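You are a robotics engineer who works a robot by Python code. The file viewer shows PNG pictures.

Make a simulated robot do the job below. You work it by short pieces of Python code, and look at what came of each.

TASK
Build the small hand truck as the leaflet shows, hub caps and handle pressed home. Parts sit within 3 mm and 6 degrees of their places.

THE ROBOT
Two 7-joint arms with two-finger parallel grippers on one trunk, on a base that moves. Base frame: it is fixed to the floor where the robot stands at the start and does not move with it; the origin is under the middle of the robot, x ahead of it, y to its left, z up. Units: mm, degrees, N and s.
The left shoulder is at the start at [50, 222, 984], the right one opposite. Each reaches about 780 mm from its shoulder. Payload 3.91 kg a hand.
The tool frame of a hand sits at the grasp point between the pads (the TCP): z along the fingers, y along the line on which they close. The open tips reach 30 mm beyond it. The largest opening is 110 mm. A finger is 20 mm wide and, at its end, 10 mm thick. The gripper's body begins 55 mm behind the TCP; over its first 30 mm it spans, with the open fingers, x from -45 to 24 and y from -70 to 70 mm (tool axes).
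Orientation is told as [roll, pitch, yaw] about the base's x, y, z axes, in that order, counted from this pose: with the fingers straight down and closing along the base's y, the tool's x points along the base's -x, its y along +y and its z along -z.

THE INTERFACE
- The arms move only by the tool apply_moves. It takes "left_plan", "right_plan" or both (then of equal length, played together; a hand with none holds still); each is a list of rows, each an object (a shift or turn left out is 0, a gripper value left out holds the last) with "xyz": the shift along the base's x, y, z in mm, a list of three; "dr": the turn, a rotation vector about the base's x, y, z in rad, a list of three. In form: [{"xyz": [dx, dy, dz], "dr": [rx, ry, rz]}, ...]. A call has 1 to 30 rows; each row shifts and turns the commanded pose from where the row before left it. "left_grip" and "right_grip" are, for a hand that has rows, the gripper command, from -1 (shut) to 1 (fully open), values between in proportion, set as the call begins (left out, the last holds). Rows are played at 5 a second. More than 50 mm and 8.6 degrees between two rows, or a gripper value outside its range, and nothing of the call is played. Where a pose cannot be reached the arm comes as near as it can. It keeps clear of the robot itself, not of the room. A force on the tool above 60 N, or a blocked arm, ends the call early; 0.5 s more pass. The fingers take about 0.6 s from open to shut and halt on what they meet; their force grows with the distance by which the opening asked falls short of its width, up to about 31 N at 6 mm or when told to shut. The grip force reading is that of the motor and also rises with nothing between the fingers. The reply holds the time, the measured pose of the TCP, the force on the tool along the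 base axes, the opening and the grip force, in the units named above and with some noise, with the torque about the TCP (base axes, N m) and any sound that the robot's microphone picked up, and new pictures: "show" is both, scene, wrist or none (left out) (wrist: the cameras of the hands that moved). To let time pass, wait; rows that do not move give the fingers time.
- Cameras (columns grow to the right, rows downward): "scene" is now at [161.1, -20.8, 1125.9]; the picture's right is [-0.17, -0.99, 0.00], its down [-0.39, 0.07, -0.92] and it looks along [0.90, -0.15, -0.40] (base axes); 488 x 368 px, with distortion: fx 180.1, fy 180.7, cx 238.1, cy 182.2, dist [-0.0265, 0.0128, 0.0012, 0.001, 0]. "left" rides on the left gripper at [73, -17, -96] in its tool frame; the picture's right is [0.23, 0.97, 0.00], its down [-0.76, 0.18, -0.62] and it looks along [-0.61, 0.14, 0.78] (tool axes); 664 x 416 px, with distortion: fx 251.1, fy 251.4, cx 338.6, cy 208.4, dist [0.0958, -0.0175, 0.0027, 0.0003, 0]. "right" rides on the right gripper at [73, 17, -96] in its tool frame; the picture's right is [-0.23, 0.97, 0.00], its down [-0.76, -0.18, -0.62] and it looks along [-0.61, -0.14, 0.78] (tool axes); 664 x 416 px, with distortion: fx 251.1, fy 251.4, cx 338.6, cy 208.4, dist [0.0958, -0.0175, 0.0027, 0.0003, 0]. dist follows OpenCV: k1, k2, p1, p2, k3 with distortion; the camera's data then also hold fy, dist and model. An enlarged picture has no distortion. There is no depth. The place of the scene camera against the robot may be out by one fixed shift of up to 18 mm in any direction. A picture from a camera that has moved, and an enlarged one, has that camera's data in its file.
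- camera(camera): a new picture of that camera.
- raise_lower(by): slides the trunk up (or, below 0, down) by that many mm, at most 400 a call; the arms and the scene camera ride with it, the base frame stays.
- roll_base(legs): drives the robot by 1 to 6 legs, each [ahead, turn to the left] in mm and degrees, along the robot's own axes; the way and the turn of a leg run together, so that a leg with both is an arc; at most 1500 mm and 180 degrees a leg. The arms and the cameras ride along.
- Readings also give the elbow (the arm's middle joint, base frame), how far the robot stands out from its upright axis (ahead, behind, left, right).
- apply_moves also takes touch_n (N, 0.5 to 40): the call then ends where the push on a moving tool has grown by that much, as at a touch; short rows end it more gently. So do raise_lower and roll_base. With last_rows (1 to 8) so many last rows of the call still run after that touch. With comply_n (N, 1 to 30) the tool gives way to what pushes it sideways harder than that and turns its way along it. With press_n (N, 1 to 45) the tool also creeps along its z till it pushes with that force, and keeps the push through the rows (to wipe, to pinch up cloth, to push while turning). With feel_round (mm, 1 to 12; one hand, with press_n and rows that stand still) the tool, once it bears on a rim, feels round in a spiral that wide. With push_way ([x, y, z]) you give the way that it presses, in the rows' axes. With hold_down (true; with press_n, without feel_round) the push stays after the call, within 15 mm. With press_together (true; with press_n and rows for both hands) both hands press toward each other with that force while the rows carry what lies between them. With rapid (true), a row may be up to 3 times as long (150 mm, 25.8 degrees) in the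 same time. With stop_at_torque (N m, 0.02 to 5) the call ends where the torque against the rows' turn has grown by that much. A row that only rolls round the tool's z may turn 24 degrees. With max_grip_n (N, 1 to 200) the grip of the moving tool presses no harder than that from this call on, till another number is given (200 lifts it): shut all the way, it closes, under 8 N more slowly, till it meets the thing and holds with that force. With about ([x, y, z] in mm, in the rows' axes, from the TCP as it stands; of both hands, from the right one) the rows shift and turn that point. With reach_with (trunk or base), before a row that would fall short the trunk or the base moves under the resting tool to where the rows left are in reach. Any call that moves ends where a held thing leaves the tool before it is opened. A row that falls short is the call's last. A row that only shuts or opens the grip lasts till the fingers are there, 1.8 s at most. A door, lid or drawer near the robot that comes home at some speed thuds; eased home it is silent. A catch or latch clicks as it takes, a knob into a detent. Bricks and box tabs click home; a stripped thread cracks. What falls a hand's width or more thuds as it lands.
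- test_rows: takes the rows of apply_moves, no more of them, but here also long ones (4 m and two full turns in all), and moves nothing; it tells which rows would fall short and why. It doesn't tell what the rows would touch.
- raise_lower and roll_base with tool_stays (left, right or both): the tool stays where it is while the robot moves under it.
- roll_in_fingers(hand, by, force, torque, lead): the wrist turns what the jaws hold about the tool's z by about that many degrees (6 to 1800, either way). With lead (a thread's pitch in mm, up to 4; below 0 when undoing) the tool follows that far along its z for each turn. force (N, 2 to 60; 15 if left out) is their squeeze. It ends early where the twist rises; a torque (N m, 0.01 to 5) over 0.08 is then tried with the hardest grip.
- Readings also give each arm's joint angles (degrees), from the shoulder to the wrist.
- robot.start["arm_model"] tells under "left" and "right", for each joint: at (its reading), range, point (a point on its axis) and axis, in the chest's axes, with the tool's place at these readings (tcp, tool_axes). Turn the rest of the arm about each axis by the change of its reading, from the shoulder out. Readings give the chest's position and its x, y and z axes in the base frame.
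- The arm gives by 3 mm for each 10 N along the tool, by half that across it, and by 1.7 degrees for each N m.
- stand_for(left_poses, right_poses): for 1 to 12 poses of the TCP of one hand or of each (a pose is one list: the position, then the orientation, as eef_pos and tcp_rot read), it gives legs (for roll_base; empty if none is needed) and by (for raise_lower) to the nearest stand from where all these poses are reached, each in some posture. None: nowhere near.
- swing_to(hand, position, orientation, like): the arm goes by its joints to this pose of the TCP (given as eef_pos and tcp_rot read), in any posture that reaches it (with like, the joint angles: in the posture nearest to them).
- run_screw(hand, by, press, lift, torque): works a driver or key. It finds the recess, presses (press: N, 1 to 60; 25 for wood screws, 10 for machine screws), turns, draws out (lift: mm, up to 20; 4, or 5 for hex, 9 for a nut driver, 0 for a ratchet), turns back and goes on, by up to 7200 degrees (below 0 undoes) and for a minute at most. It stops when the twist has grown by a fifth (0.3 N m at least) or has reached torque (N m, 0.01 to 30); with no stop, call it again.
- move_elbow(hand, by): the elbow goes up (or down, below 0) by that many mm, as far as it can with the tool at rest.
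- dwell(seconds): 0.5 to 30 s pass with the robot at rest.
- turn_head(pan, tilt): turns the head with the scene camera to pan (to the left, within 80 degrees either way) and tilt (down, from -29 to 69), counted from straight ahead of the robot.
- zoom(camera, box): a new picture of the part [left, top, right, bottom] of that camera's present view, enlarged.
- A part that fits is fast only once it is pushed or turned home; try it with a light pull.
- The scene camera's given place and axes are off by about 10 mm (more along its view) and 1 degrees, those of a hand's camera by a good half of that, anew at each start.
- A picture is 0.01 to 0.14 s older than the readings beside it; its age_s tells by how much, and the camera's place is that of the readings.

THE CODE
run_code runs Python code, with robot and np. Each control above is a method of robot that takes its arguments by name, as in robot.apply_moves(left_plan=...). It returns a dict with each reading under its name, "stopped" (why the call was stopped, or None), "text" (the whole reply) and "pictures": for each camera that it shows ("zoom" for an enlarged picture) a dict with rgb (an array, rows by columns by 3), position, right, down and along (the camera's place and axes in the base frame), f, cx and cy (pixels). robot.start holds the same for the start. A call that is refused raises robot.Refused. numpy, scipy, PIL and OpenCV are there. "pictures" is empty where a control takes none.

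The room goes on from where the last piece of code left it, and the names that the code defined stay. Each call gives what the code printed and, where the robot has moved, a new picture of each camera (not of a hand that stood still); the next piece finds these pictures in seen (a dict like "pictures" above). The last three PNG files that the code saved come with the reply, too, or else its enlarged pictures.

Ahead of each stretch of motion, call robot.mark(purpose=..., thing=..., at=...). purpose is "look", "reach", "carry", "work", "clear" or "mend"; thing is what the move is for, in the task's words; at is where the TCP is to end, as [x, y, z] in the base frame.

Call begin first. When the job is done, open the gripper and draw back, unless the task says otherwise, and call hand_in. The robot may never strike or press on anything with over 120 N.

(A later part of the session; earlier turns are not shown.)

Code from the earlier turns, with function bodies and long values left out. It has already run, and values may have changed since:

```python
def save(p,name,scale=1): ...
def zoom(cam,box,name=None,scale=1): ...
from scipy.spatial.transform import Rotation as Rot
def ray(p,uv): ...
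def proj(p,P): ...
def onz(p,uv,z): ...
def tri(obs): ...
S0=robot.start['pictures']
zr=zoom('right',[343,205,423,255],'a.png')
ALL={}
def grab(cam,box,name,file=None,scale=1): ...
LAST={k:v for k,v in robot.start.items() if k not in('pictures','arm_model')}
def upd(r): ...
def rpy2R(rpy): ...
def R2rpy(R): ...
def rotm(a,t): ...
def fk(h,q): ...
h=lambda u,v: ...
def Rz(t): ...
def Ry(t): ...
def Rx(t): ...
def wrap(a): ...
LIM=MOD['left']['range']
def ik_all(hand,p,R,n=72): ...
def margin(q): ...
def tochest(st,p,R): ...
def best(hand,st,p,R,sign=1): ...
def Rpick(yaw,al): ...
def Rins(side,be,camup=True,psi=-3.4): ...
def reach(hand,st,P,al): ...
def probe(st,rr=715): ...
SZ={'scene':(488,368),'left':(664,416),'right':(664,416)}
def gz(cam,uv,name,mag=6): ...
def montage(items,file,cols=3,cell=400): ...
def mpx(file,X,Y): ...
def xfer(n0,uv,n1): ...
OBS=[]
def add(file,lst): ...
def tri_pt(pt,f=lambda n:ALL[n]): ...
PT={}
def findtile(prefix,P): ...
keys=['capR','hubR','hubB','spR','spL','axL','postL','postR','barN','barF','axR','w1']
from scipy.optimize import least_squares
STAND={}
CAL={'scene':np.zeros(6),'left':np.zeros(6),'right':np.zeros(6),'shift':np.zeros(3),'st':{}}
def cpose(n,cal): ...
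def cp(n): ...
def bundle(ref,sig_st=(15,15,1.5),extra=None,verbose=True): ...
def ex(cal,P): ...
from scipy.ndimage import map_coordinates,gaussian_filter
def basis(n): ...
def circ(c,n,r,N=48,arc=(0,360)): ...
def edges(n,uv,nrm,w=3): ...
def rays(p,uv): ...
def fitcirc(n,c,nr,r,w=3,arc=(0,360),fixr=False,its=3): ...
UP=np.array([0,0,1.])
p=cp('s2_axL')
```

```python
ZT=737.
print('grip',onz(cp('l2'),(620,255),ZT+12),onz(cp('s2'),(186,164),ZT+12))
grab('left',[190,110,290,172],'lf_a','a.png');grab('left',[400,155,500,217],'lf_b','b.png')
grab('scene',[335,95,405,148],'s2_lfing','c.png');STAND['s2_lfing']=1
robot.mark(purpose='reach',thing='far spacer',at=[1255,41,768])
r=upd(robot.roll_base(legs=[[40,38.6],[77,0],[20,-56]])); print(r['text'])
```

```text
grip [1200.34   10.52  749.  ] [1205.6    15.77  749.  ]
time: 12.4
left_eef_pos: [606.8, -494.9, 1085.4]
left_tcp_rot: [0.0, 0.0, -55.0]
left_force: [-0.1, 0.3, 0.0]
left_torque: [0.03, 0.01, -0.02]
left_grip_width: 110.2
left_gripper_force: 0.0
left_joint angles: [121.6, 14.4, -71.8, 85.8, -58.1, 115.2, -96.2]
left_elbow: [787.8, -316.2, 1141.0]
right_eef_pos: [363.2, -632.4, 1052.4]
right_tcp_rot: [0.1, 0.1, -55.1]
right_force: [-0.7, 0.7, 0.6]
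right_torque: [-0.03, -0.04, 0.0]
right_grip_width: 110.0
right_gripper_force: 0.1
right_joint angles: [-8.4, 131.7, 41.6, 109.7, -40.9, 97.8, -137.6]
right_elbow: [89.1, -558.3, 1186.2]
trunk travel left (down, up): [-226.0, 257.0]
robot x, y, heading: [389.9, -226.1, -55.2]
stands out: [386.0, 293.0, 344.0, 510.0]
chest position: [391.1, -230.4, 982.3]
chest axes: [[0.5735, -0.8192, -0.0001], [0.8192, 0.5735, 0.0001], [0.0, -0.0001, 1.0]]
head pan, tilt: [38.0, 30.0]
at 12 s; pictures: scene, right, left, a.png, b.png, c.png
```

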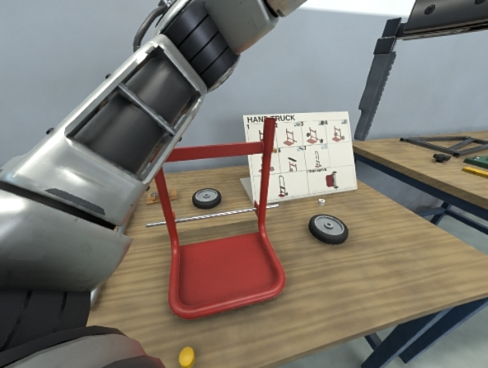

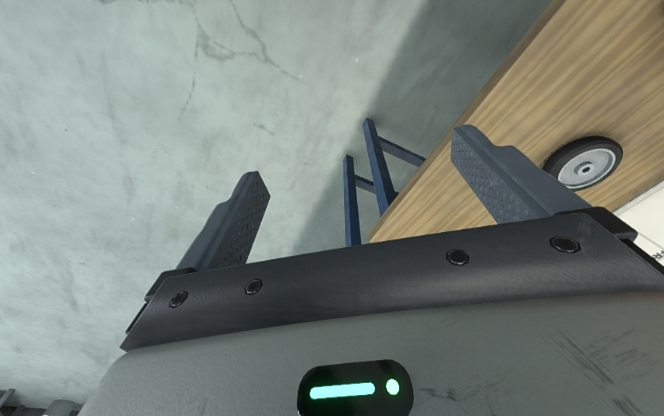

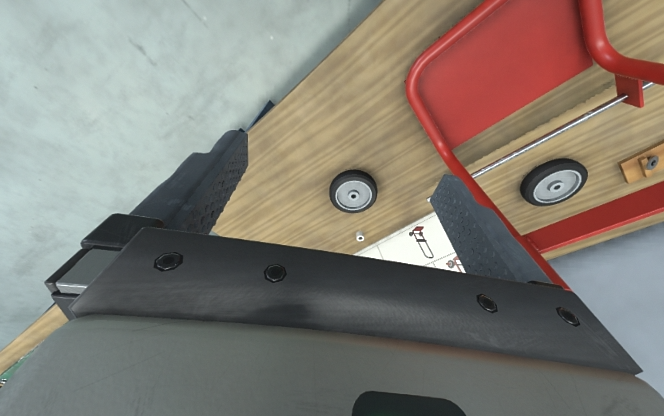

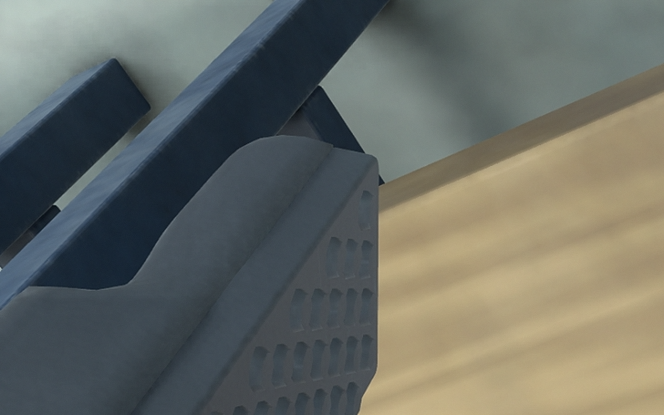

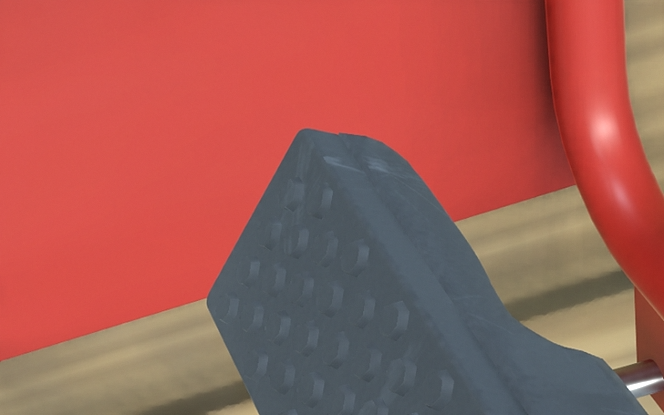

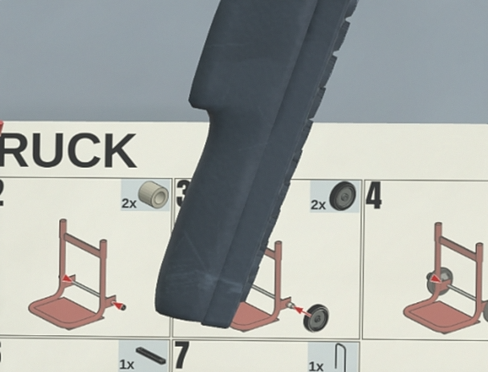

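```python
RAD={'hubR':(5.15,11),'hubB':(5.15,11),'spR':(5.05,9.05),'spL':(5.05,9.05),'capR':(10.45,),'capL':(10.45,),'barN':(12.3,),'barF':(12.3,),'w1':(5.3,12.45),'postL':(9.75,),'postR':(9.75,)}
CUR=[2]; CNT=[0]
def shot(cam,P,mag=6,tag=''):
    CNT[0]+=1;n=f'{cam[0]}{CNT[0]}{tag}'
    f=grab(cam,None,'_full');STAND['_full']=CUR[0];q=cp('_full')
    if (np.array(P)-q['position'])@q['along']<10: return None
    uv=proj(q,P)[0];W,H=SZ[cam]
    if not(0<uv[0]<W and 0<uv[1]<H): return None
    gz(cam,uv,n,mag);STAND[n]=CUR[0];return n
def coarse(n,curves,sr=20):
    p=ALL[n];g=gaussian_filter(p['rgb'].astype(np.float32),(1,1,0));gy,gx=np.gradient(g,axis=(0,1))
    uv=np.vstack(curves);t=np.vstack([np.gradient(c,axis=0) for c in curves]);t/=np.linalg.norm(t,axis=1)[:,None]
    d=np.stack(np.meshgrid(np.arange(-sr,sr+1),np.arange(-sr,sr+1)),-1).reshape(-1,2);Q=np.rint(uv[None]+d[:,None]).astype(int)
    X=Q[...,0].clip(0,g.shape[1]-1);Y=Q[...,1].clip(0,g.shape[0]-1)
    s=np.sqrt(np.linalg.norm(gx[Y,X]*t[None,:,1,None]-gy[Y,X]*t[None,:,0,None],axis=2)).mean(1);return d[s.argmax()],s.max()
def onplane(p,uv,c,nr):
    o,v=ray(p,uv);return o+v*((np.array(c)-o)@nr)/(v@nr)
def findcirc(n,c,nr,rs,sr=20):
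    p=cp(n);d,s=coarse(n,[proj(p,circ(c,nr,r_)) for r_ in rs],sr);c=onplane(p,proj(p,c)[0]+d,c,nr)
    F=[fitcirc(n,c,nr,r_,w=max(3,.4*p['f']/np.linalg.norm(c-p['position']))) for r_ in rs];c=np.mean([f[0] for f in F],0)
    return c,proj(p,c)[0],[round(2*f[1],2) for f in F],max(f[2] for f in F),np.vstack([f[3] for f in F])
PEND=[]
def observe(lst,file='a.png',sr=20,cols=4,cell=250):
    items=[];PEND.clear()
    for cam,k in lst:
        n=shot(cam,PT[k],tag=k)
        if n is None: print(cam,k,'not in view');continue
        c,uv,ds,e,E=findcirc(n,PT[k],UP,RAD[k],sr);print(len(items),n,c-PT[k],ds,round(e,2));PEND.append((k,n,tuple(uv)));items.append((n,uv,np.abs(E-uv).max()*1.4,E[::2]))
    montage(items,file,min(cols,len(items)),cell)
def accept(skip=()): OBS.extend(o for i,o in enumerate(PEND) if i not in skip);PEND.clear()
observe([('scene',k) for k in('hubR','hubB','spR','capR','postR')]+[('left',k) for k in('hubR','hubB','spR')]+[('right','hubR')])
```

```text
0 s1hubR [ 4.23 -0.55  0.  ] [np.float64(10.26), np.float64(22.0)] 0.06
1 s2hubB [ 3.95 -0.38  0.  ] [np.float64(10.17), np.float64(21.94)] 0.03
2 s3spR [ 4.33 -0.6   0.  ] [np.float64(10.04), np.float64(18.16)] 0.05
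3 s4capR [ 4.38 -0.27  0.  ] [np.float64(20.93)] 0.02
4 s5postR [ 6.06 -1.54  0.  ] [np.float64(19.49)] 0.13
5 l6hubR [-0.24 -1.56 -0.  ] [np.float64(10.44), np.float64(22.02)] 0.03
6 l7hubB [-1.34 -1.16  0.  ] [np.float64(10.42), np.float64(21.93)] 0.04
7 l8spR [ 0.07 -1.9  -0.  ] [np.float64(10.13), np.float64(18.31)] 0.06
8 r9hubR [-1.64 -4.82  0.  ] [np.float64(10.36), np.float64(21.81)] 0.03
at 12 s; pictures: a.png
```

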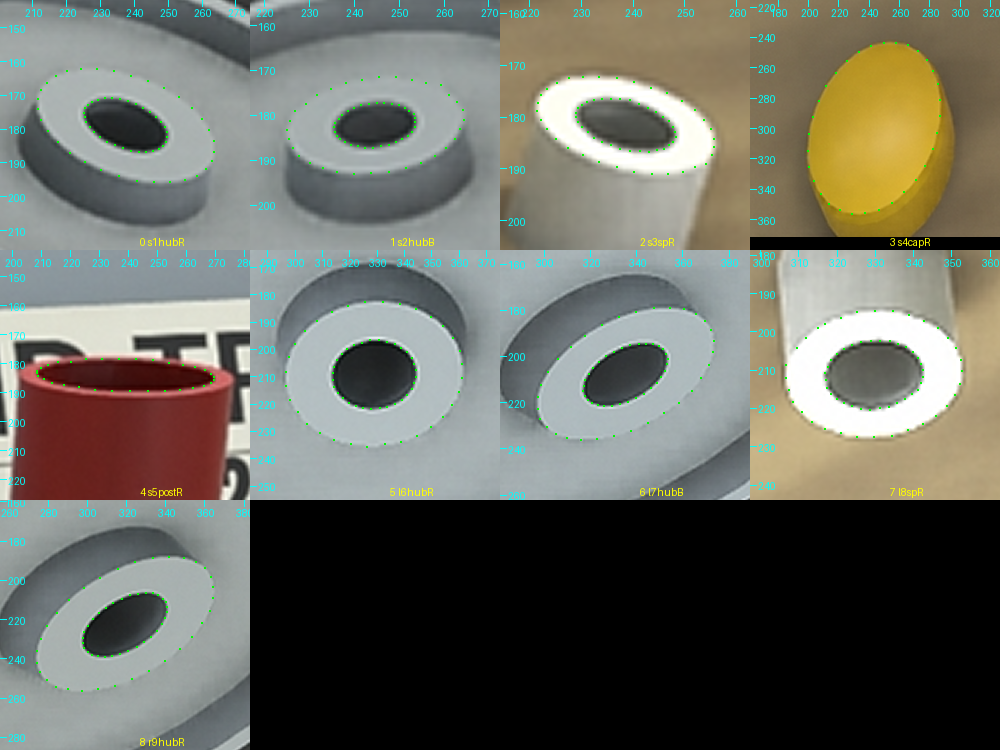

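```python
accept()
WSH=[False]
def cpose(n,cal):
    p=ALL[n];c=cal[p['cam']];R=np.stack([p['right'],p['down'],p['along']],1)
    o=p['position']+R@c[3:];R=R@Rot.from_rotvec(np.radians(c[:3])).as_matrix()
    if p['cam']=='scene': o=o+(cal['shift'] if WSH[0] else Rz(p['state']['robot x, y, heading'][2])@cal['shift'])
    s=cal['st'].get(STAND.get(n))
    if s is not None:
        b=np.array(list(p['state']['robot x, y, heading'][:2])+[0]);Q=Rz(s[2]);o=b+Q@(o-b)+[s[0],s[1],0];R=Q@R
    return o,R
for w in(False,True):
    WSH[0]=w
    for sg in((.01,.01,.001),(3,3,.3)):
        bundle(2,extra=ex,sig_st=sg,verbose=False);print(w,sg,CAL,PT['hubB'])
print(repr(ALL['l6hubR']['position']*100),ALL['l6hubR']['along']*1e5)
```

```text
cost 360.8 rms 2.55 worst [('hubR', 'l6hubR', array([9.4, 3.1])), ('hubR', 'l2_hubR', array([-8.7, -2.7])), ('capR', 's2_capR', array([-5.7, -8.6])), ('hubB', 'l7hubB', array([5.6, 4.7]))]
False (0.01, 0.01, 0.001) {'scene': array([ 0.21,  0.41,  0.2 , -7.29,  8.9 , -8.21]), 'left': array([  0.4 ,   0.18,   0.44, -10.88,   5.13,   3.99]), 'right': array([-0.1 , -0.76,  0.61, -7.95,  2.38, -7.09]), 'shift': array([-1.52, -1.98, -4.92]), 'st': {0: array([-0., -0., -0.]), 1: array([ 0., -0., -0.])}} [1030.95 -337.04  764.33]
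cost 333.9 rms 2.44 worst [('hubR', 'l6hubR', array([9.3, 2.6])), ('hubR', 'l2_hubR', array([-8.1, -1.9])), ('capR', 's2_capR', array([-4.1, -7.2])), ('spR', 's3spR', array([6.7, 4.9]))]
False (3, 3, 0.3) {'scene': array([  0.18,   0.45,   0.19, -16.56,   7.09, -11.07]), 'left': array([ 0.43,  0.15,  0.41, -6.96,  5.59,  4.05]), 'right': array([-0.46, -0.29, -0.09, -3.21,  3.21, -4.3 ]), 'shift': array([ 6.83, -5.06, -6.87]), 'st': {0: array([ 1.8 , -6.74, -0.17]), 1: array([ 2.28, -0.44, -0.12])}} [1026.95 -336.14  769.79]
cost 20.4 rms 0.51 worst [('hubB', 'l7hubB', array([0.2, 1.4])), ('hubB', 'l2_hubB', array([ 1. , -1.3])), ('hubR', 'l6hubR', array([-0.1, -1.1])), ('axR', 's2_axR', array([-1.1,  1. ]))]
True (0.01, 0.01, 0.001) {'scene': array([ 0.27,  0.52,  0.23, -2.9 ,  8.01, -6.75]), 'left': array([ 0.22,  0.07,  0.55, -2.61, -0.99, -2.1 ]), 'right': array([-0.18, -0.25, -0.3 , -2.49,  0.52, -2.27]), 'shift': array([-5.42, 15.91, -4.47]), 'st': {0: array([-0., -0., -0.]), 1: array([0., 0., 0.])}} [1032.69 -327.13  763.95]
cost 19.4 rms 0.49 worst [('hubB', 'l7hubB', array([0.2, 1.3])), ('hubB', 'l2_hubB', array([ 0.9, -1.3])), ('hubR', 'l6hubR', array([-0. , -1.1])), ('axR', 's2_axR', array([-1.,  1.]))]
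True (3, 3, 0.3) {'scene': array([ 0.26,  0.46,  0.2 , -2.82,  8.75, -6.92]), 'left': array([ 0.22,  0.12,  0.49, -2.67, -1.16, -2.48]), 'right': array([-0.18, -0.21, -0.34, -2.09,  0.43, -1.97]), 'shift': array([-5.4 , 15.94, -3.67]), 'st': {0: array([-0.18, -0.57,  0.  ]), 1: array([-0.02, -0.02,  0.  ])}} [1032.04 -326.37  764.29]
array([ 55100., -44540., 117940.]) [ 46250. -41700. -78250.]
at 12 s; pictures: none, as the robot has not moved
```

```python
CAL['st']={}
for n in ALL: STAND[n]=2
def camR(p): return np.stack([p['right'],p['down'],p['along']],1)
MS={'left':[],'right':[]}
def addmount(hand,p,st):
    R=rpy2R(st[hand+'_tcp_rot']);MS[hand].append((R.T@(p['position']-np.array(st[hand+'_eef_pos'])),R.T@camR(p)))
for hand in MS:
    addmount(hand,S0[hand],robot.start);addmount(hand,S0[hand],ALL['s1_0_0']['state']);addmount(hand,grab(hand,None,'_f'),LAST)
addmount('left',ALL['l2'],ALL['l2']['state'])
for hand in MS: print(np.array([m[0] for m in MS[hand]]), Rot.from_matrix([m[1] for m in MS[hand]]).as_euler('xyz',degrees=True))
def mount(hand): return np.mean([m[0] for m in MS[hand]],0),Rot.from_matrix([m[1] for m in MS[hand]]).mean().as_matrix()
def toolof(n):
    p=ALL[n];t,Rm=mount(p['cam']);R=Rot.from_matrix(camR(p)@Rm.T).as_matrix();return p['position']-R@t,R
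for n,uv,y in(('lf_a',(378,156),-55.1),('lf_a',(378,372),-55.1),('lf_b',(302,126),55.1),('lf_b',(205,300),55.1)):
    t,R=toolof(n);print(R.T@(onplane(cp(n),uv,t+R@[0,0,30],R[:,2])-t))
for nm,y in(('rf_a',-55),('rf_b',55)):
    t,R=toolof('r9hubR');n=shot('right',t+R@[0,y,25]);ALL[nm]=ALL[n];STAND[nm]=2
def padline(n,y):
    t,R=toolof(n);P=[[x,y,30] for x in np.arange(-10,10.1,1)]+[[x,y,z] for x in(-10,10) for z in np.arange(5,30,1)];return proj(cp(n),t+np.array(P)@R.T)
montage([(n,padline(n,y)[10],190,padline(n,y)) for n,y in(('lf_a',-55.1),('lf_b',55.1),('rf_a',-55),('rf_b',55))],'a.png',2,570)
```

```text
[[ 72.5  -16.9  -94.8 ]
 [ 72.6  -16.9  -94.8 ]
 [ 72.55 -17.32 -94.  ]
 [ 71.26 -18.7  -93.9 ]] [[-38.53   0.09  76.77]
 [-38.53   0.09  76.77]
 [-38.51  -0.13  76.89]
 [-38.54   0.01  76.86]]
[[ 72.33  15.4  -94.05]
 [ 72.33  15.4  -94.05]
 [ 72.85  15.87 -93.85]] [[-38.68  -0.19 103.04]
 [-38.68  -0.19 103.04]
 [-38.7    0.02 103.03]]
[ 14.8 -53.4  30. ]
[ -4.2  -53.24  30.  ]
[15.09 55.32 30.  ]
[-3.83 55.31 30.  ]
at 12 s; pictures: a.png
```

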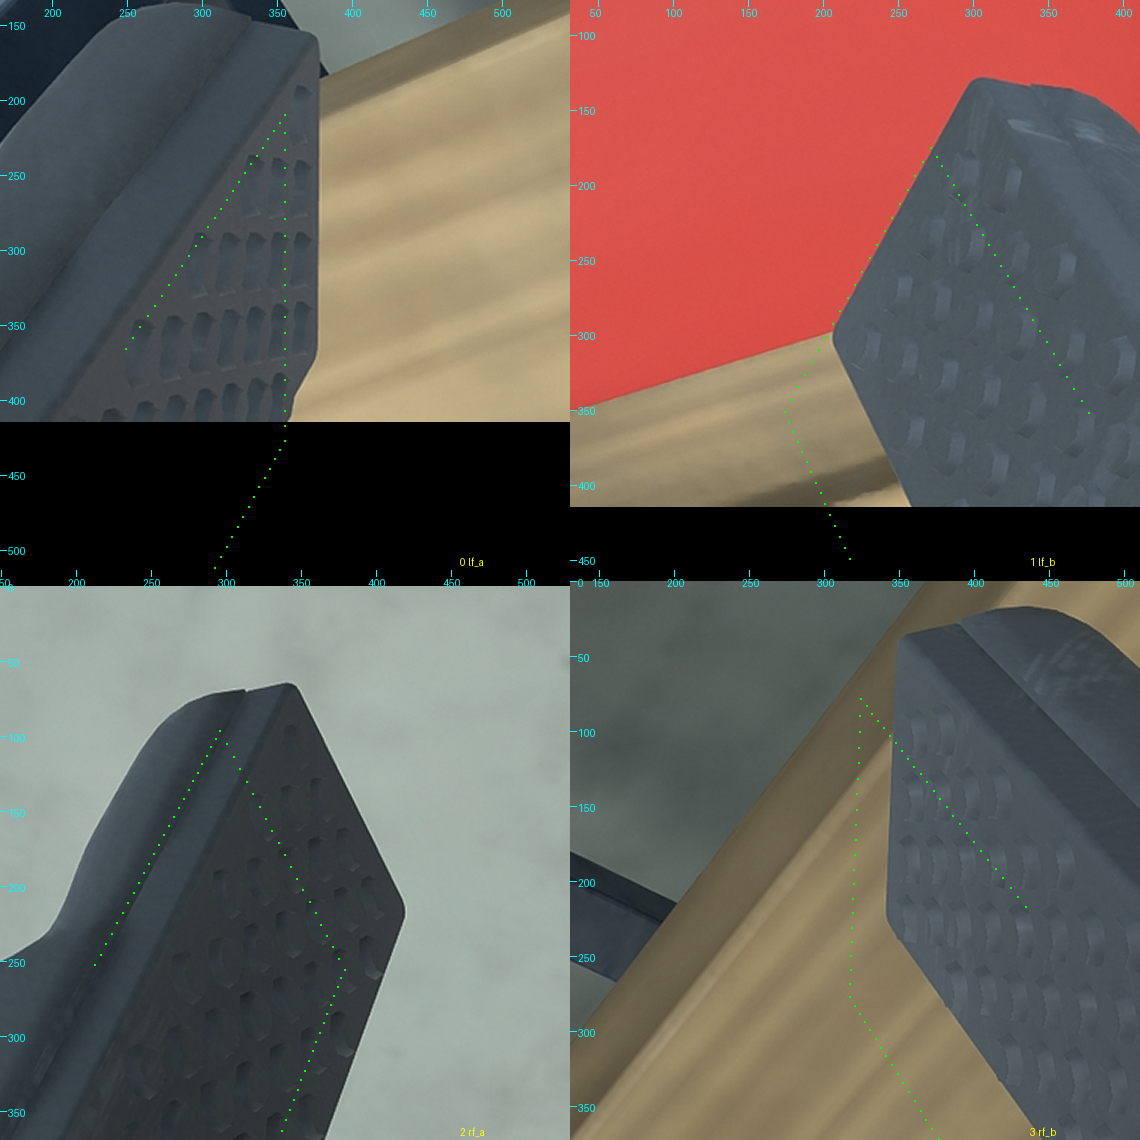

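```python
MT={'left':(np.array([73,-17,-96.]),Rot.from_euler('xyz',[-38.6,0,76.9],degrees=True).as_matrix()),'right':(np.array([73,17,-96.]),Rot.from_euler('xyz',[-38.6,0,103.1],degrees=True).as_matrix())}
def mount(hand): return MT[hand]
FO=[('lf_a',(378,156),1,-55.1),('lf_a',(378,372),-1,-55.1),('lf_b',(302,126),1,55.1),('lf_b',(205,300),-1,55.1)]
for X,Y,sx,y in((293,681,1,-55),(407,912,-1,-55),(897,636,1,55),(886,922,-1,55)):
    n,uv=mpx('a.png',X,Y);FO.append((n,uv,sx,y))
def fres(cal):
    out=[]
    for n,uv,sx,y in FO:
        p=ALL[n];t,Rm=MT[p['cam']];c=cal[p['cam']];o=t+Rm@c[3:];R=Rm@Rot.from_rotvec(np.radians(c[:3])).as_matrix()
        v=(np.array([9.6*sx,y,30])-o)@R;out+=[p['f']*v[0]/v[2]+p['cx']-uv[0],p['f']*v[1]/v[2]+p['cy']-uv[1]]
    return np.array(out)
def ex2(cal,P): return np.concatenate([ex(cal,P),fres(cal)/6])
bundle(2,extra=ex2);print(fres(CAL))
from scipy.interpolate import PchipInterpolator,CubicSpline
from scipy.spatial.transform import Slerp
def pose(hand):
    grab(hand,None,'_p');return toolof('_p')
def dense(p0,R0_,wps):
    P=np.array([p0]+[w[0] for w in wps],float);Rs=Rot.from_matrix([R0_]+[w[1] for w in wps])
    d=np.maximum(np.linalg.norm(np.diff(P,axis=0),axis=1)/48,np.degrees((Rs[1:]*Rs[:-1].inv()).magnitude())/8.3);s=np.r_[0,np.cumsum(np.maximum(d,1e-3))]
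    u=np.linspace(0,s[-1],400);PP=PchipInterpolator(s,P)(u);RR=Slerp(s,Rs)(u)
    c=np.r_[0,np.cumsum(np.maximum(np.maximum(np.linalg.norm(np.diff(PP,axis=0),axis=1)/48,np.degrees((RR[1:]*RR[:-1].inv()).magnitude())/8.3),1e-7))]
    return c,PP,RR
def plan(hand,wps,n=None,start=None,speed=.8):
    p0,R_=start if start is not None else pose(hand);c,PP,RR=dense(p0,R_,wps)
    if n is None: n=int(min(30,np.ceil(c[-1]/speed+1.6)))
    w=np.ones(n)
    if n>=5: w[0]=.5;w[-1]=.35;w[-2]=.75
    elif n>=2: w[-1]=.6
    t=np.r_[0,np.cumsum(w)]/w.sum()*c[-1];t[-1]=c[-1]
    P=np.stack([np.interp(t,c,PP[:,k]) for k in range(3)],1);Rs=Slerp(c,RR)(t)
    rows=[{'xyz':[float(x) for x in P[i+1]-P[i]],'dr':[float(x) for x in (Rs[i+1]*Rs[i].inv()).as_rotvec()]} for i in range(n)]
    plan.P=P;plan.R=Rs.as_matrix();return rows
def brief(r,hands=('left','right')):
    known=('time','left_','right_','trunk','robot x','stands','chest','head')
    print('t',r.get('time'),'stopped',r['stopped'],[l for l in r['text'].split('\n') if not l.startswith(known)],'base',LAST['robot x, y, heading'],'chest z',LAST['chest position'][2])
    for hd in hands:
        p,R=pose(hd);print(' ',hd,p,R2rpy(R),'F',r[hd+'_force'],'T',r[hd+'_torque'],'w',r[hd+'_grip_width'],'gf',r[hd+'_gripper_force'],'q',r[hd+'_joint angles'],'elb',r[hd+'_elbow'])
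def G(w): return float(np.clip(w/55-1,-1,1))
def go(hand,wps,grip=None,n=None,speed=.8,hold=0,**kw):
    rows=plan(hand,wps,n,speed=speed)+[{'xyz':[0,0,0]}]*hold;a={hand+'_plan':rows}
    if grip is not None: a[hand+'_grip']=G(grip)
    r=upd(robot.apply_moves(**a,**kw));brief(r,(hand,));p,R=pose(hand)
    print('  err',p-wps[-1][0],np.degrees(Rot.from_matrix(R@wps[-1][1].T).as_rotvec()));return r
def test(hand,wps,start=None):
    rows=plan(hand,wps,start=start);print(len(rows),robot.test_rows(**{hand+'_plan':rows})['text'])
def stn(): c=LAST['chest position'];return (c[0],c[1],LAST['robot x, y, heading'][2],c[2])
AL=33
Rg=Rpick(18,AL);c=PT['spL']-[0,0,7.5];pg=c-Rg@[1.0,0,27]
print(pg,best('left',stn(),pg,Rg))
wps=[([790,-290,1135],Rpick(-28,15)),([990,-60,1070],Rpick(2,27)),(pg+[-22,-7,55],Rg)]
test('left',wps+[(pg,Rg)])
```

```text
cost 47.7 rms 0.75 worst [('hubR', 'l6hubR', array([ 2.7, -0.6])), ('hubR', 'l2_hubR', array([-2.7,  0. ])), ('hubB', 'l7hubB', array([1. , 1.9])), ('hubB', 's2hubB', array([-0. ,  1.5]))]
scene [ 0.27  0.54  0.25 -2.89  7.85 -6.83] +- [0.02 0.02 0.01 0.53 0.75 0.41]
left [ 0.35  0.12  0.54 -5.26  2.72 -1.84] +- [0.04 0.03 0.03 0.27 0.31 0.56]
right [ 0.1   0.04 -0.14 -7.73  5.05 -2.2 ] +- [0.06 0.06 0.05 0.4  0.41 0.59]
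shift [-4.81 12.99 -2.99] +- [0.38 0.56 0.98]
st {} +- {}
axL [ 903.28 -160.16  790.63] +- [0.55 0.51 0.69]
axR [ 877.8  -516.78  790.76] +- [0.57 0.53 0.71]
barF [1026.98   24.5   762.81] +- [0.53 0.47 0.66]
barN [807.64  39.53 762.74] +- [0.51 0.44 0.66]
capR [ 635.19 -236.75  752.4 ] +- [0.31 0.33 0.64]
hubB [1032.44 -330.08  765.95] +- [0.5  0.38 0.65]
hubR [ 789.43 -624.72  765.88] +- [0.38 0.35 0.64]
postL [ 853.47 -226.08 1041.79] +- [0.51 0.36 0.6 ]
postR [ 838.3  -445.34 1041.73] +- [1.29 0.69 0.62]
spL [1262.87   41.69  754.08] +- [0.84 0.54 0.69]
spR [ 901.43 -697.52  754.04] +- [0.48 0.46 0.69]
w1 [1107.13 -154.67  755.68] +- [0.69 0.44 0.7 ]
w2 [1098.71 -196.6   753.17] +- [1.36 0.47 0.87]
[  7.89   8.93   5.8    4.02 -13.29   4.43 -10.5    2.03  -3.61  -1.22  -4.05  -1.34   1.53   2.22   0.15   2.51]
[1249.68   37.4   769.77] [  83.77   86.43 -101.32   33.94  -89.37   49.35 -154.35]
29 left hand would fall short: row 8, 9, 10, 11, 12, 13, 14, 15, 16, 17, 18, 20 (row 8: joint 1, 6 at its end (1 is at the shoulder); short by 13.0 mm and 1.0 degrees; another posture of the arm reaches the last pose; with reach_with the robot looks for a place from which the rows are in reach)
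at 12 s; pictures: scene
```

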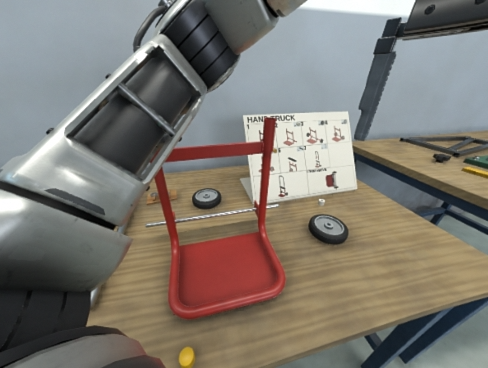

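```python
def fres(cal,g=None):
    def f(g):
        out=[]
        for n,uv,sx,y in FO:
            p=ALL[n];t,Rm=MT[p['cam']];c=cal[p['cam']];o=t+Rm@c[3:];R=Rm@Rot.from_rotvec(np.radians(c[:3])).as_matrix()
            v=(np.array([g[0]+(9.6+g[3])*sx,y+np.sign(y)*g[1],30+g[2]])-o)@R;out+=[p['f']*v[0]/v[2]+p['cx']-uv[0],p['f']*v[1]/v[2]+p['cy']-uv[1]]
        return np.r_[np.array(out)/4,np.array(g)/[3,1.5,2,1]]
    f0=f(np.zeros(4));J=np.stack([f(e)-f0 for e in np.eye(4)],1);g=-np.linalg.lstsq(J,f0,rcond=None)[0];fres.g=g;return f(g)
def ex2(cal,P): return np.concatenate([ex(cal,P),fres(cal)])
bundle(2,extra=ex2,verbose=False);print(CAL,fres(CAL),fres.g,PT['spL'])
def simq(hand,P,Rs,q0=None,st=None):
    st=st or stn();q=np.array(q0 if q0 is not None else LAST[hand+'_joint angles'],float);out=[]
    for p,R in zip(P,Rs):
        pc,Rc=tochest(st,p,R)
        for it in range(12):
            t,Rt,J,Ax=fk(hand,q);e=np.r_[(pc-t)/200,Rot.from_matrix(Rc@Rt.T).as_rotvec()]
            Jm=np.vstack([np.cross(Ax,t-J).T/200,Ax.T]);q=np.clip(q+np.degrees(Jm.T@np.linalg.solve(Jm@Jm.T+1e-3*np.eye(6),e)),LIM[:,0],LIM[:,1]+.3)
        W=J@Rz(st[2]).T+[st[0],st[1],st[3]];out.append((q.copy(),W[[1,3,5]],np.linalg.norm(e[:3])*200))
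    return out
def segd(a,b,Q):
    t=np.clip((Q-a)@(b-a)/((b-a)@(b-a)),0,1);return np.linalg.norm(Q-a-t[:,None]*(b-a),axis=1).min()
def framepts():
    L,R=PT['postL'],PT['postR'];return np.array([L-[0,0,z] for z in range(0,300,10)]+[R-[0,0,z] for z in range(0,300,10)]+[L+(R-L)*t-[0,0,45] for t in np.linspace(0,1,20)])
def clear(hand,step=2,q0=None,st=None):
    Q=framepts()
    for i,((q,W,e),p,R) in enumerate(zip(simq(hand,plan.P,plan.R,q0,st),plan.P,plan.R)):
        T=(Q-p)@R;box=lambda lo,hi:np.linalg.norm(np.maximum(np.maximum(np.array(lo)-T,T-np.array(hi)),0),axis=1).min()
        if i%step==0 or i==len(plan.P)-1: print(i,p.round(),q.round(),'elb',W[1].round(),'up/fore/wr',round(segd(W[0],W[1],Q)),round(segd(W[1],W[2],Q)),round(segd(W[2],p-80*R[:,2],Q)),'hand',round(min(box([-45,-72,-130],[24,72,-55]),box([-12,-70,-55],[12,70,30]),box([20,-45,-125],[98,45,-75]))),'e',round(e,1))
q0=np.array(LAST['left_joint angles']);ppre=pg+[-22,-7,55]
qs=ik_all('left',*tochest(stn(),ppre,Rg));q1=min(qs,key=lambda q:np.linalg.norm(q-q0));print(q1)
def fkw(hand,q,st=None):
    st=st or stn();p,R,_,_=fk(hand,q);return Rz(st[2])@p+[st[0],st[1],st[3]],Rot.from_matrix(Rz(st[2])@R).as_matrix()
for t in(.25,.5,.75): p,R=fkw('left',q0+(q1-q0)*t);print(p,R2rpy(R))
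wps=[([800,-455,1120],Rpick(-40,10)),([1000,-290,1110],Rpick(-18,22)),([1150,-90,1000],Rpick(4,30)),(ppre,Rg)]
test('left',wps+[(pg,Rg)]);clear('left')
```

```text
cost 40.7 rms 0.69 worst [('hubB', 'l7hubB', array([1.3, 2.1])), ('hubB', 'l2_hubB', array([ 0.2, -2. ])), ('hubR', 'l6hubR', array([ 1.9, -1. ])), ('hubR', 'l2_hubR', array([-1.7,  0.3]))]
{'scene': array([ 0.31,  0.54,  0.25, -2.14,  7.76, -7.01]), 'left': array([ 0.2 ,  0.1 ,  0.59, -5.1 ,  0.92, -2.45]), 'right': array([-0.12,  0.04, -0.12, -8.1 ,  2.85, -3.62]), 'shift': array([-5.21, 13.76, -3.06]), 'st': {}} [ 0.98  0.5   0.62  0.07 -1.12 -0.21 -0.87 -0.24 -1.73 -0.39 -1.59 -0.23  0.84  0.15  0.39  0.57  0.58  0.37  0.4   0.14] [1.73 0.56 0.8  0.14] [1262.85   41.59  754.98]
[  95.57   95.35  -93.98   50.76 -108.53   62.28 -147.25]
[ 792.48 -544.18 1063.47] [-17.99  -3.33 -33.89]
[1017.02 -478.82  994.79] [-24.62  -9.57 -10.33]
[1189.4  -273.08  897.56] [-19.1  -20.19   9.73]
29 every row is in reach
0 [ 607. -495. 1083.] [122.  15. -72.  86. -58. 115. -96.] elb [ 789. -315. 1141.] up/fore/wr 132 146 265 hand 167 e 0.0
2 [ 661. -491. 1097.] [ 125.   21.  -77.   85.  -59.  115. -102.] elb [ 807. -281. 1151.] up/fore/wr 117 129 228 hand 117 e 1.5
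4 [ 732. -476. 1113.] [ 131.   30.  -85.   83.  -61.  115. -110.] elb [ 824. -236. 1159.] up/fore/wr 108 120 189 hand 62 e 1.6
6 [ 803. -454. 1120.] [ 134.   38.  -91.   82.  -66.  115. -116.] elb [ 840. -195. 1155.] up/fore/wr 106 117 163 hand 50 e 0.8
8 [ 867. -418. 1119.] [ 138.   46.  -96.   83.  -72.  115. -120.] elb [ 852. -155. 1144.] up/fore/wr 112 125 159 hand 45 e 0.9
10 [ 924. -369. 1116.] [ 142.   54. -101.   84.  -78.  115. -125.] elb [ 860. -111. 1129.] up/fore/wr 130 138 185 hand 69 e 1.2
12 [ 976. -316. 1112.] [ 147.   62. -106.   84.  -85.  115. -130.] elb [ 862.  -74. 1110.] up/fore/wr 150 151 193 hand 111 e 1.1
14 [1026. -261. 1104.] [ 150.   69. -109.   81.  -94.  115. -136.] elb [ 863.  -46. 1088.] up/fore/wr 165 163 199 hand 109 e 0.3
16 [1070. -205. 1081.] [ 152.   76. -110.   80. -104.  114. -142.] elb [ 863.  -22. 1058.] up/fore/wr 180 176 217 hand 112 e 0.0
18 [1109. -151. 1047.] [ 153.   84. -112.   78. -113.  110. -146.] elb [ 860.   -2. 1025.] up/fore/wr 192 191 243 hand 136 e 0.0
20 [1144.  -99. 1008.] [ 153.   90. -113.   75. -121.  104. -150.] elb [855.  13. 995.] up/fore/wr 201 210 267 hand 168 e 0.0
22 [1174.  -49.  960.] [ 152.   95. -114.   70. -127.   97. -153.] elb [848.  23. 970.] up/fore/wr 208 232 290 hand 213 e 0.0
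24 [1197.   -6.  905.] [ 151.   99. -117.   64. -129.   87. -154.] elb [841.  31. 951.] up/fore/wr 213 248 319 hand 255 e 0.0
26 [1221.   26.  842.] [ 148.  100. -127.   54. -125.   73. -152.] elb [841.  31. 947.] up/fore/wr 213 253 351 hand 291 e 0.0
28 [1245.   37.  782.] [ 131.   88. -147.   39.  -92.   51. -152.] elb [861.   4. 982.] up/fore/wr 195 230 375 hand 316 e 0.1
29 [1250.   37.  770.] [ 119.   85. -147.   34.  -78.   46. -155.] elb [869. -11. 986.] up/fore/wr 184 216 379 hand 321 e 0.0
at 12 s; pictures: scene
```

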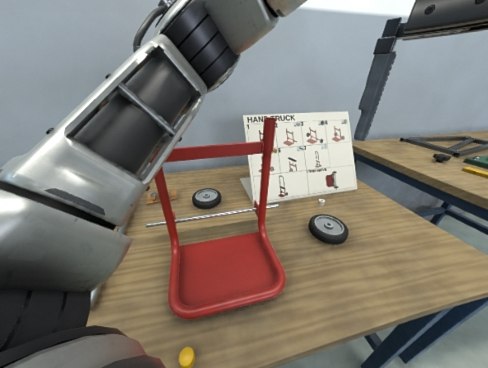

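```python
robot.mark(purpose='reach',thing='far spacer',at=[float(x) for x in pg])
wps=[([800,-455,1122],Rpick(-40,13)),([1000,-290,1110],Rpick(-18,25)),([1150,-90,1000],Rpick(4,31)),(ppre,Rg)]
r=go('left',wps,grip=44)
observe([('left','spL'),('scene','spL'),('scene','w1'),('scene','postL')],sr=40)
```

```text
t 18.3 stopped None ["left joints allow a turn about the tool's z of: [20.0, -320.0]"] base [389.9, -226.1, -55.2] chest z 981.9
  left [1230.94   28.75  825.06] [  0.14 -32.79  17.8 ] F [0.5, 0.1, -0.5] T [-0.01, 0.04, 0.01] w 43.6 gf 0.0 q [136.6, 95.5, -127.3, 49.4, -115.4, 65.5, -149.2] elb [846.8, 25.8, 963.3]
  err [ 3.26 -1.65  0.29] [ 0.05  0.24 -0.12]
0 l12spL [0.71 0.4  0.  ] [np.float64(10.35), np.float64(17.91)] 0.02
1 s13spL [-0.77 -0.51  0.  ] [np.float64(9.95), np.float64(18.01)] 0.06
2 s14w1 [-0.16 -0.21  0.  ] [np.float64(10.49), np.float64(24.73)] 0.08
3 s15postL [ 0.22 -0.05  0.  ] [np.float64(19.25)] 0.02
at 18 s; pictures: scene, left, a.png
```

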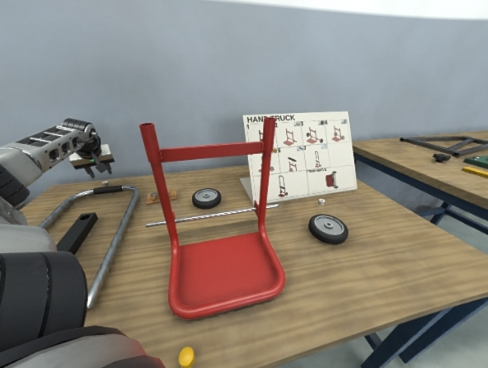

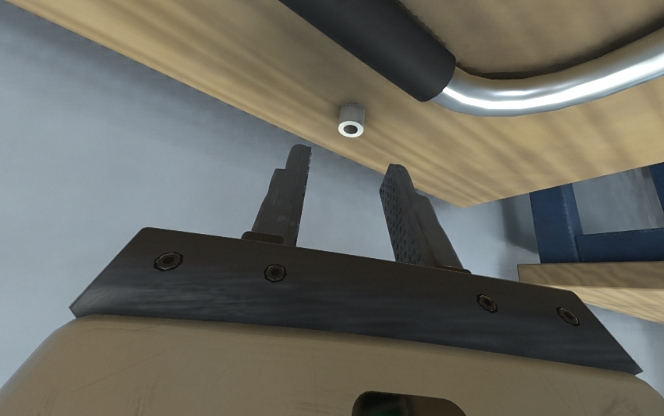

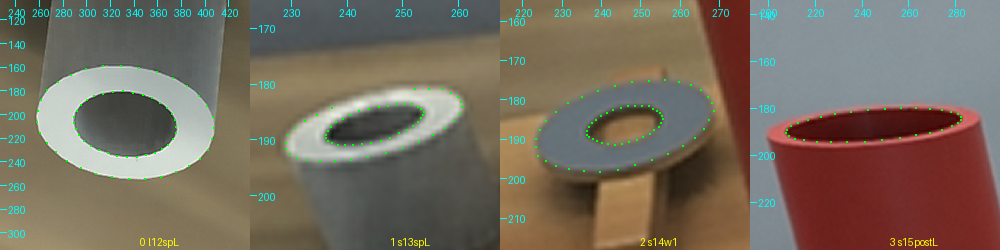

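```python
accept();bundle(2,extra=ex2,verbose=False);print(CAL,fres.g,PT['spL'])
t,R=pose('left')
n1=shot('left',t+R@[0,-22,28]);n2=shot('left',t+R@[0,22,28]);n3=shot('scene',t+R@[20,0,-40],3)
p=cp('l12spL')
montage([(n1,padline(n1,-21.8)[10],170,padline(n1,-21.8)),(n2,padline(n2,21.8)[10],170,padline(n2,21.8)),('l12spL',(332,160),150,np.vstack([proj(p,circ(PT['spL']-[0,0,z],UP,9)) for z in(0,15)])),(n3,(244,186),186)],'a.png',2,570)
```

```text
cost 42.2 rms 0.67 worst [('hubB', 'l7hubB', array([1.1, 2. ])), ('hubB', 'l2_hubB', array([ 0.5, -1.9])), ('hubR', 'l6hubR', array([ 1.8, -1.1])), ('hubR', 's0_3_1', array([-0.7, -1.4]))]
{'scene': array([ 0.31,  0.54,  0.26, -2.08,  7.68, -7.11]), 'left': array([ 0.21,  0.1 ,  0.6 , -5.2 ,  1.6 , -3.41]), 'right': array([-0.12,  0.03, -0.12, -8.01,  3.49, -4.41]), 'shift': array([-5.33, 13.78, -2.04]), 'st': {}} [1.37 0.86 0.41 0.19] [1262.79   41.59  756.04]
at 18 s; pictures: a.png
```

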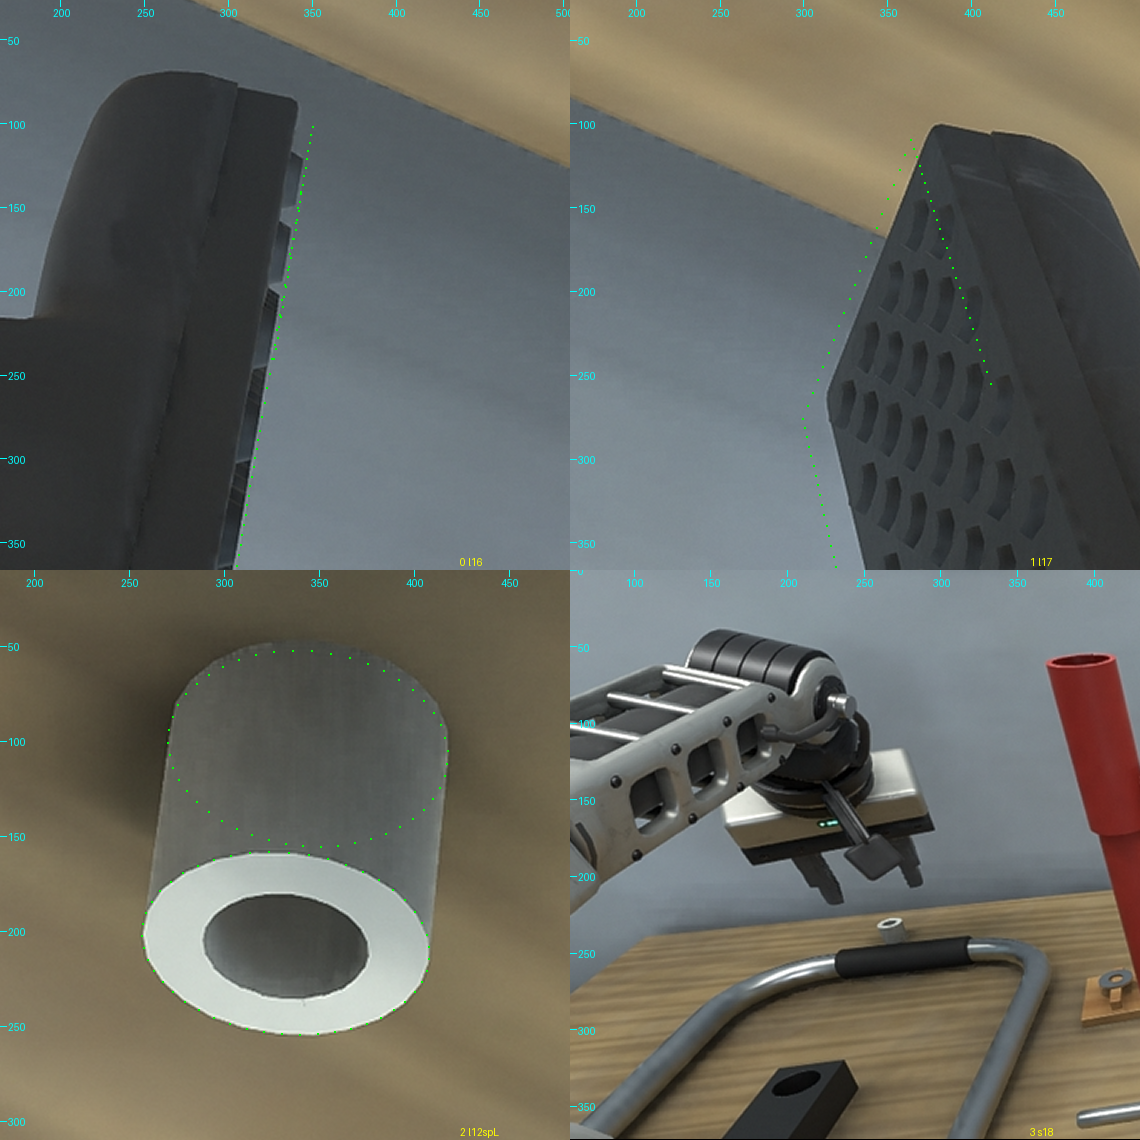

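```python
for X,Y,sx,y in((936,122,1,21.8),(825,398,-1,21.8)):
    n,uv=mpx('a.png',X,Y);FO.append((n,uv,sx,y))
bundle(2,extra=ex2,verbose=False);print(CAL,fres.g,PT['spL'])
ZT=PT['spL'][2]-16
def hd(yaw): return Rz(yaw)@np.array([1.,0,0])
pg=PT['spL']-10*hd(18);pg[2]=ZT+34.3
r=go('left',[(pg+[-3,-1,22],Rg),(pg,Rg)],n=5)
observe([('left','spL')],sr=15)
t,R=pose('left');print(R.T@(PT['spL']-t), R.T@(PT['spL']-[0,0,16]-t))
```

```text
cost 42.3 rms 0.68 worst [('hubB', 'l7hubB', array([1.1, 2.1])), ('hubB', 'l2_hubB', array([ 0.5, -1.9])), ('hubR', 'l6hubR', array([ 1.8, -1. ])), ('hubR', 's0_3_1', array([-0.7, -1.4]))]
{'scene': array([ 0.31,  0.54,  0.26, -2.07,  7.67, -7.12]), 'left': array([ 0.21,  0.1 ,  0.6 , -5.3 ,  1.72, -3.53]), 'right': array([-0.11,  0.01, -0.11, -7.94,  3.63, -4.6 ]), 'shift': array([-5.36, 13.71, -1.89]), 'st': {}} [1.11 1.06 0.66 0.23] [1262.73   41.47  756.22]
t 19.6 stopped None ["left joints allow a turn about the tool's z of: [10.0, -320.0]"] base [389.9, -226.1, -55.2] chest z 982.0
  left [1249.62   40.1   775.69] [ -0.1  -33.34  18.41] F [0.5, 0.0, -0.4] T [-0.01, 0.01, -0.01] w 43.6 gf 0.1 q [105.6, 86.1, -126.2, 34.4, -86.4, 48.6, -153.7] elb [864.9, -3.9, 981.7]
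  err [-3.6   1.72  1.17] [ 0.02 -0.35  0.36]
0 l19spL [-2.78  0.22  0.  ] [np.float64(10.18), np.float64(17.63)] 0.03
[-0.05 -2.8  23.34] [ 8.74 -2.77 36.71]
at 20 s; pictures: scene, left, a.png
```

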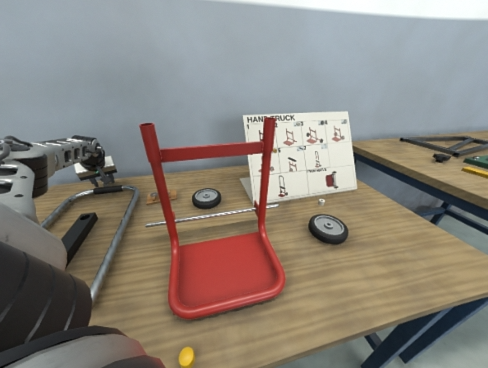

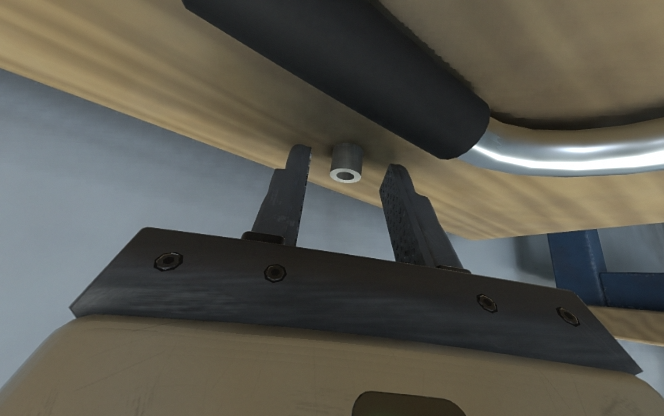

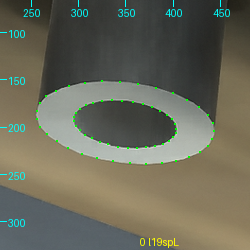

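```python
accept();bundle(2,extra=ex2,verbose=False);print(CAL,fres.g,PT['spL'])
print(toolof('l12spL')[0],toolof('l16')[0],toolof('l19spL')[0],pose('left')[0])
print(tri([(cp(n),uv) for k,n,uv in OBS if n in('l12spL','l19spL')]))
for n in('l12spL','l19spL','l2_spL'): print(findcirc(n,PT['spL'],UP,RAD['spL'],10)[:4])
t,R=pose('left');print(R.T@(PT['spL']-t), R.T@(PT['spL']-[0,0,16]-t))
```

```text
cost 346.3 rms 2.37 worst [('spL', 'l12spL', array([17.6, -0.2])), ('spL', 'l19spL', array([-14.3,   0.4])), ('spL', 's1_1_1', array([-4.7,  0.7])), ('hubR', 'l6hubR', array([ 3.5, -1.6]))]
{'scene': array([ 0.31,  0.46,  0.28, -2.73,  7.14, -7.36]), 'left': array([ 0.32,  0.24,  0.65, -5.82,  0.81, -0.63]), 'right': array([-0.04,  0.09, -0.22, -7.9 ,  2.61, -1.41]), 'shift': array([-5.27, 13.27, -5.57]), 'st': {}} [0.67 0.71 2.83 0.16] [1267.25   44.5   751.61]
[1230.94   28.75  825.06] [1230.94   28.75  825.06] [1249.62   40.1   775.69] [1249.62   40.1   775.69]
(array([1267.89,   44.66,  751.22]), [0.71, 0.71])
(array([1267.78,   43.82,  751.61]), array([332.21, 208.83]), [np.float64(10.55), np.float64(18.25)], 0.02145657149397806)
(array([1266.83,   44.9 ,  751.61]), array([349.  , 197.56]), [np.float64(10.58), np.float64(18.31)], 0.03180536998238992)
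(array([1267.21,   44.83,  751.61]), array([479.75, 204.21]), [np.float64(10.26), np.float64(18.31)], 0.04706621398916422)
[-1.9  -1.34 30.08] [ 6.89 -1.31 43.44]
at 20 s; pictures: none, as the robot has not moved
```

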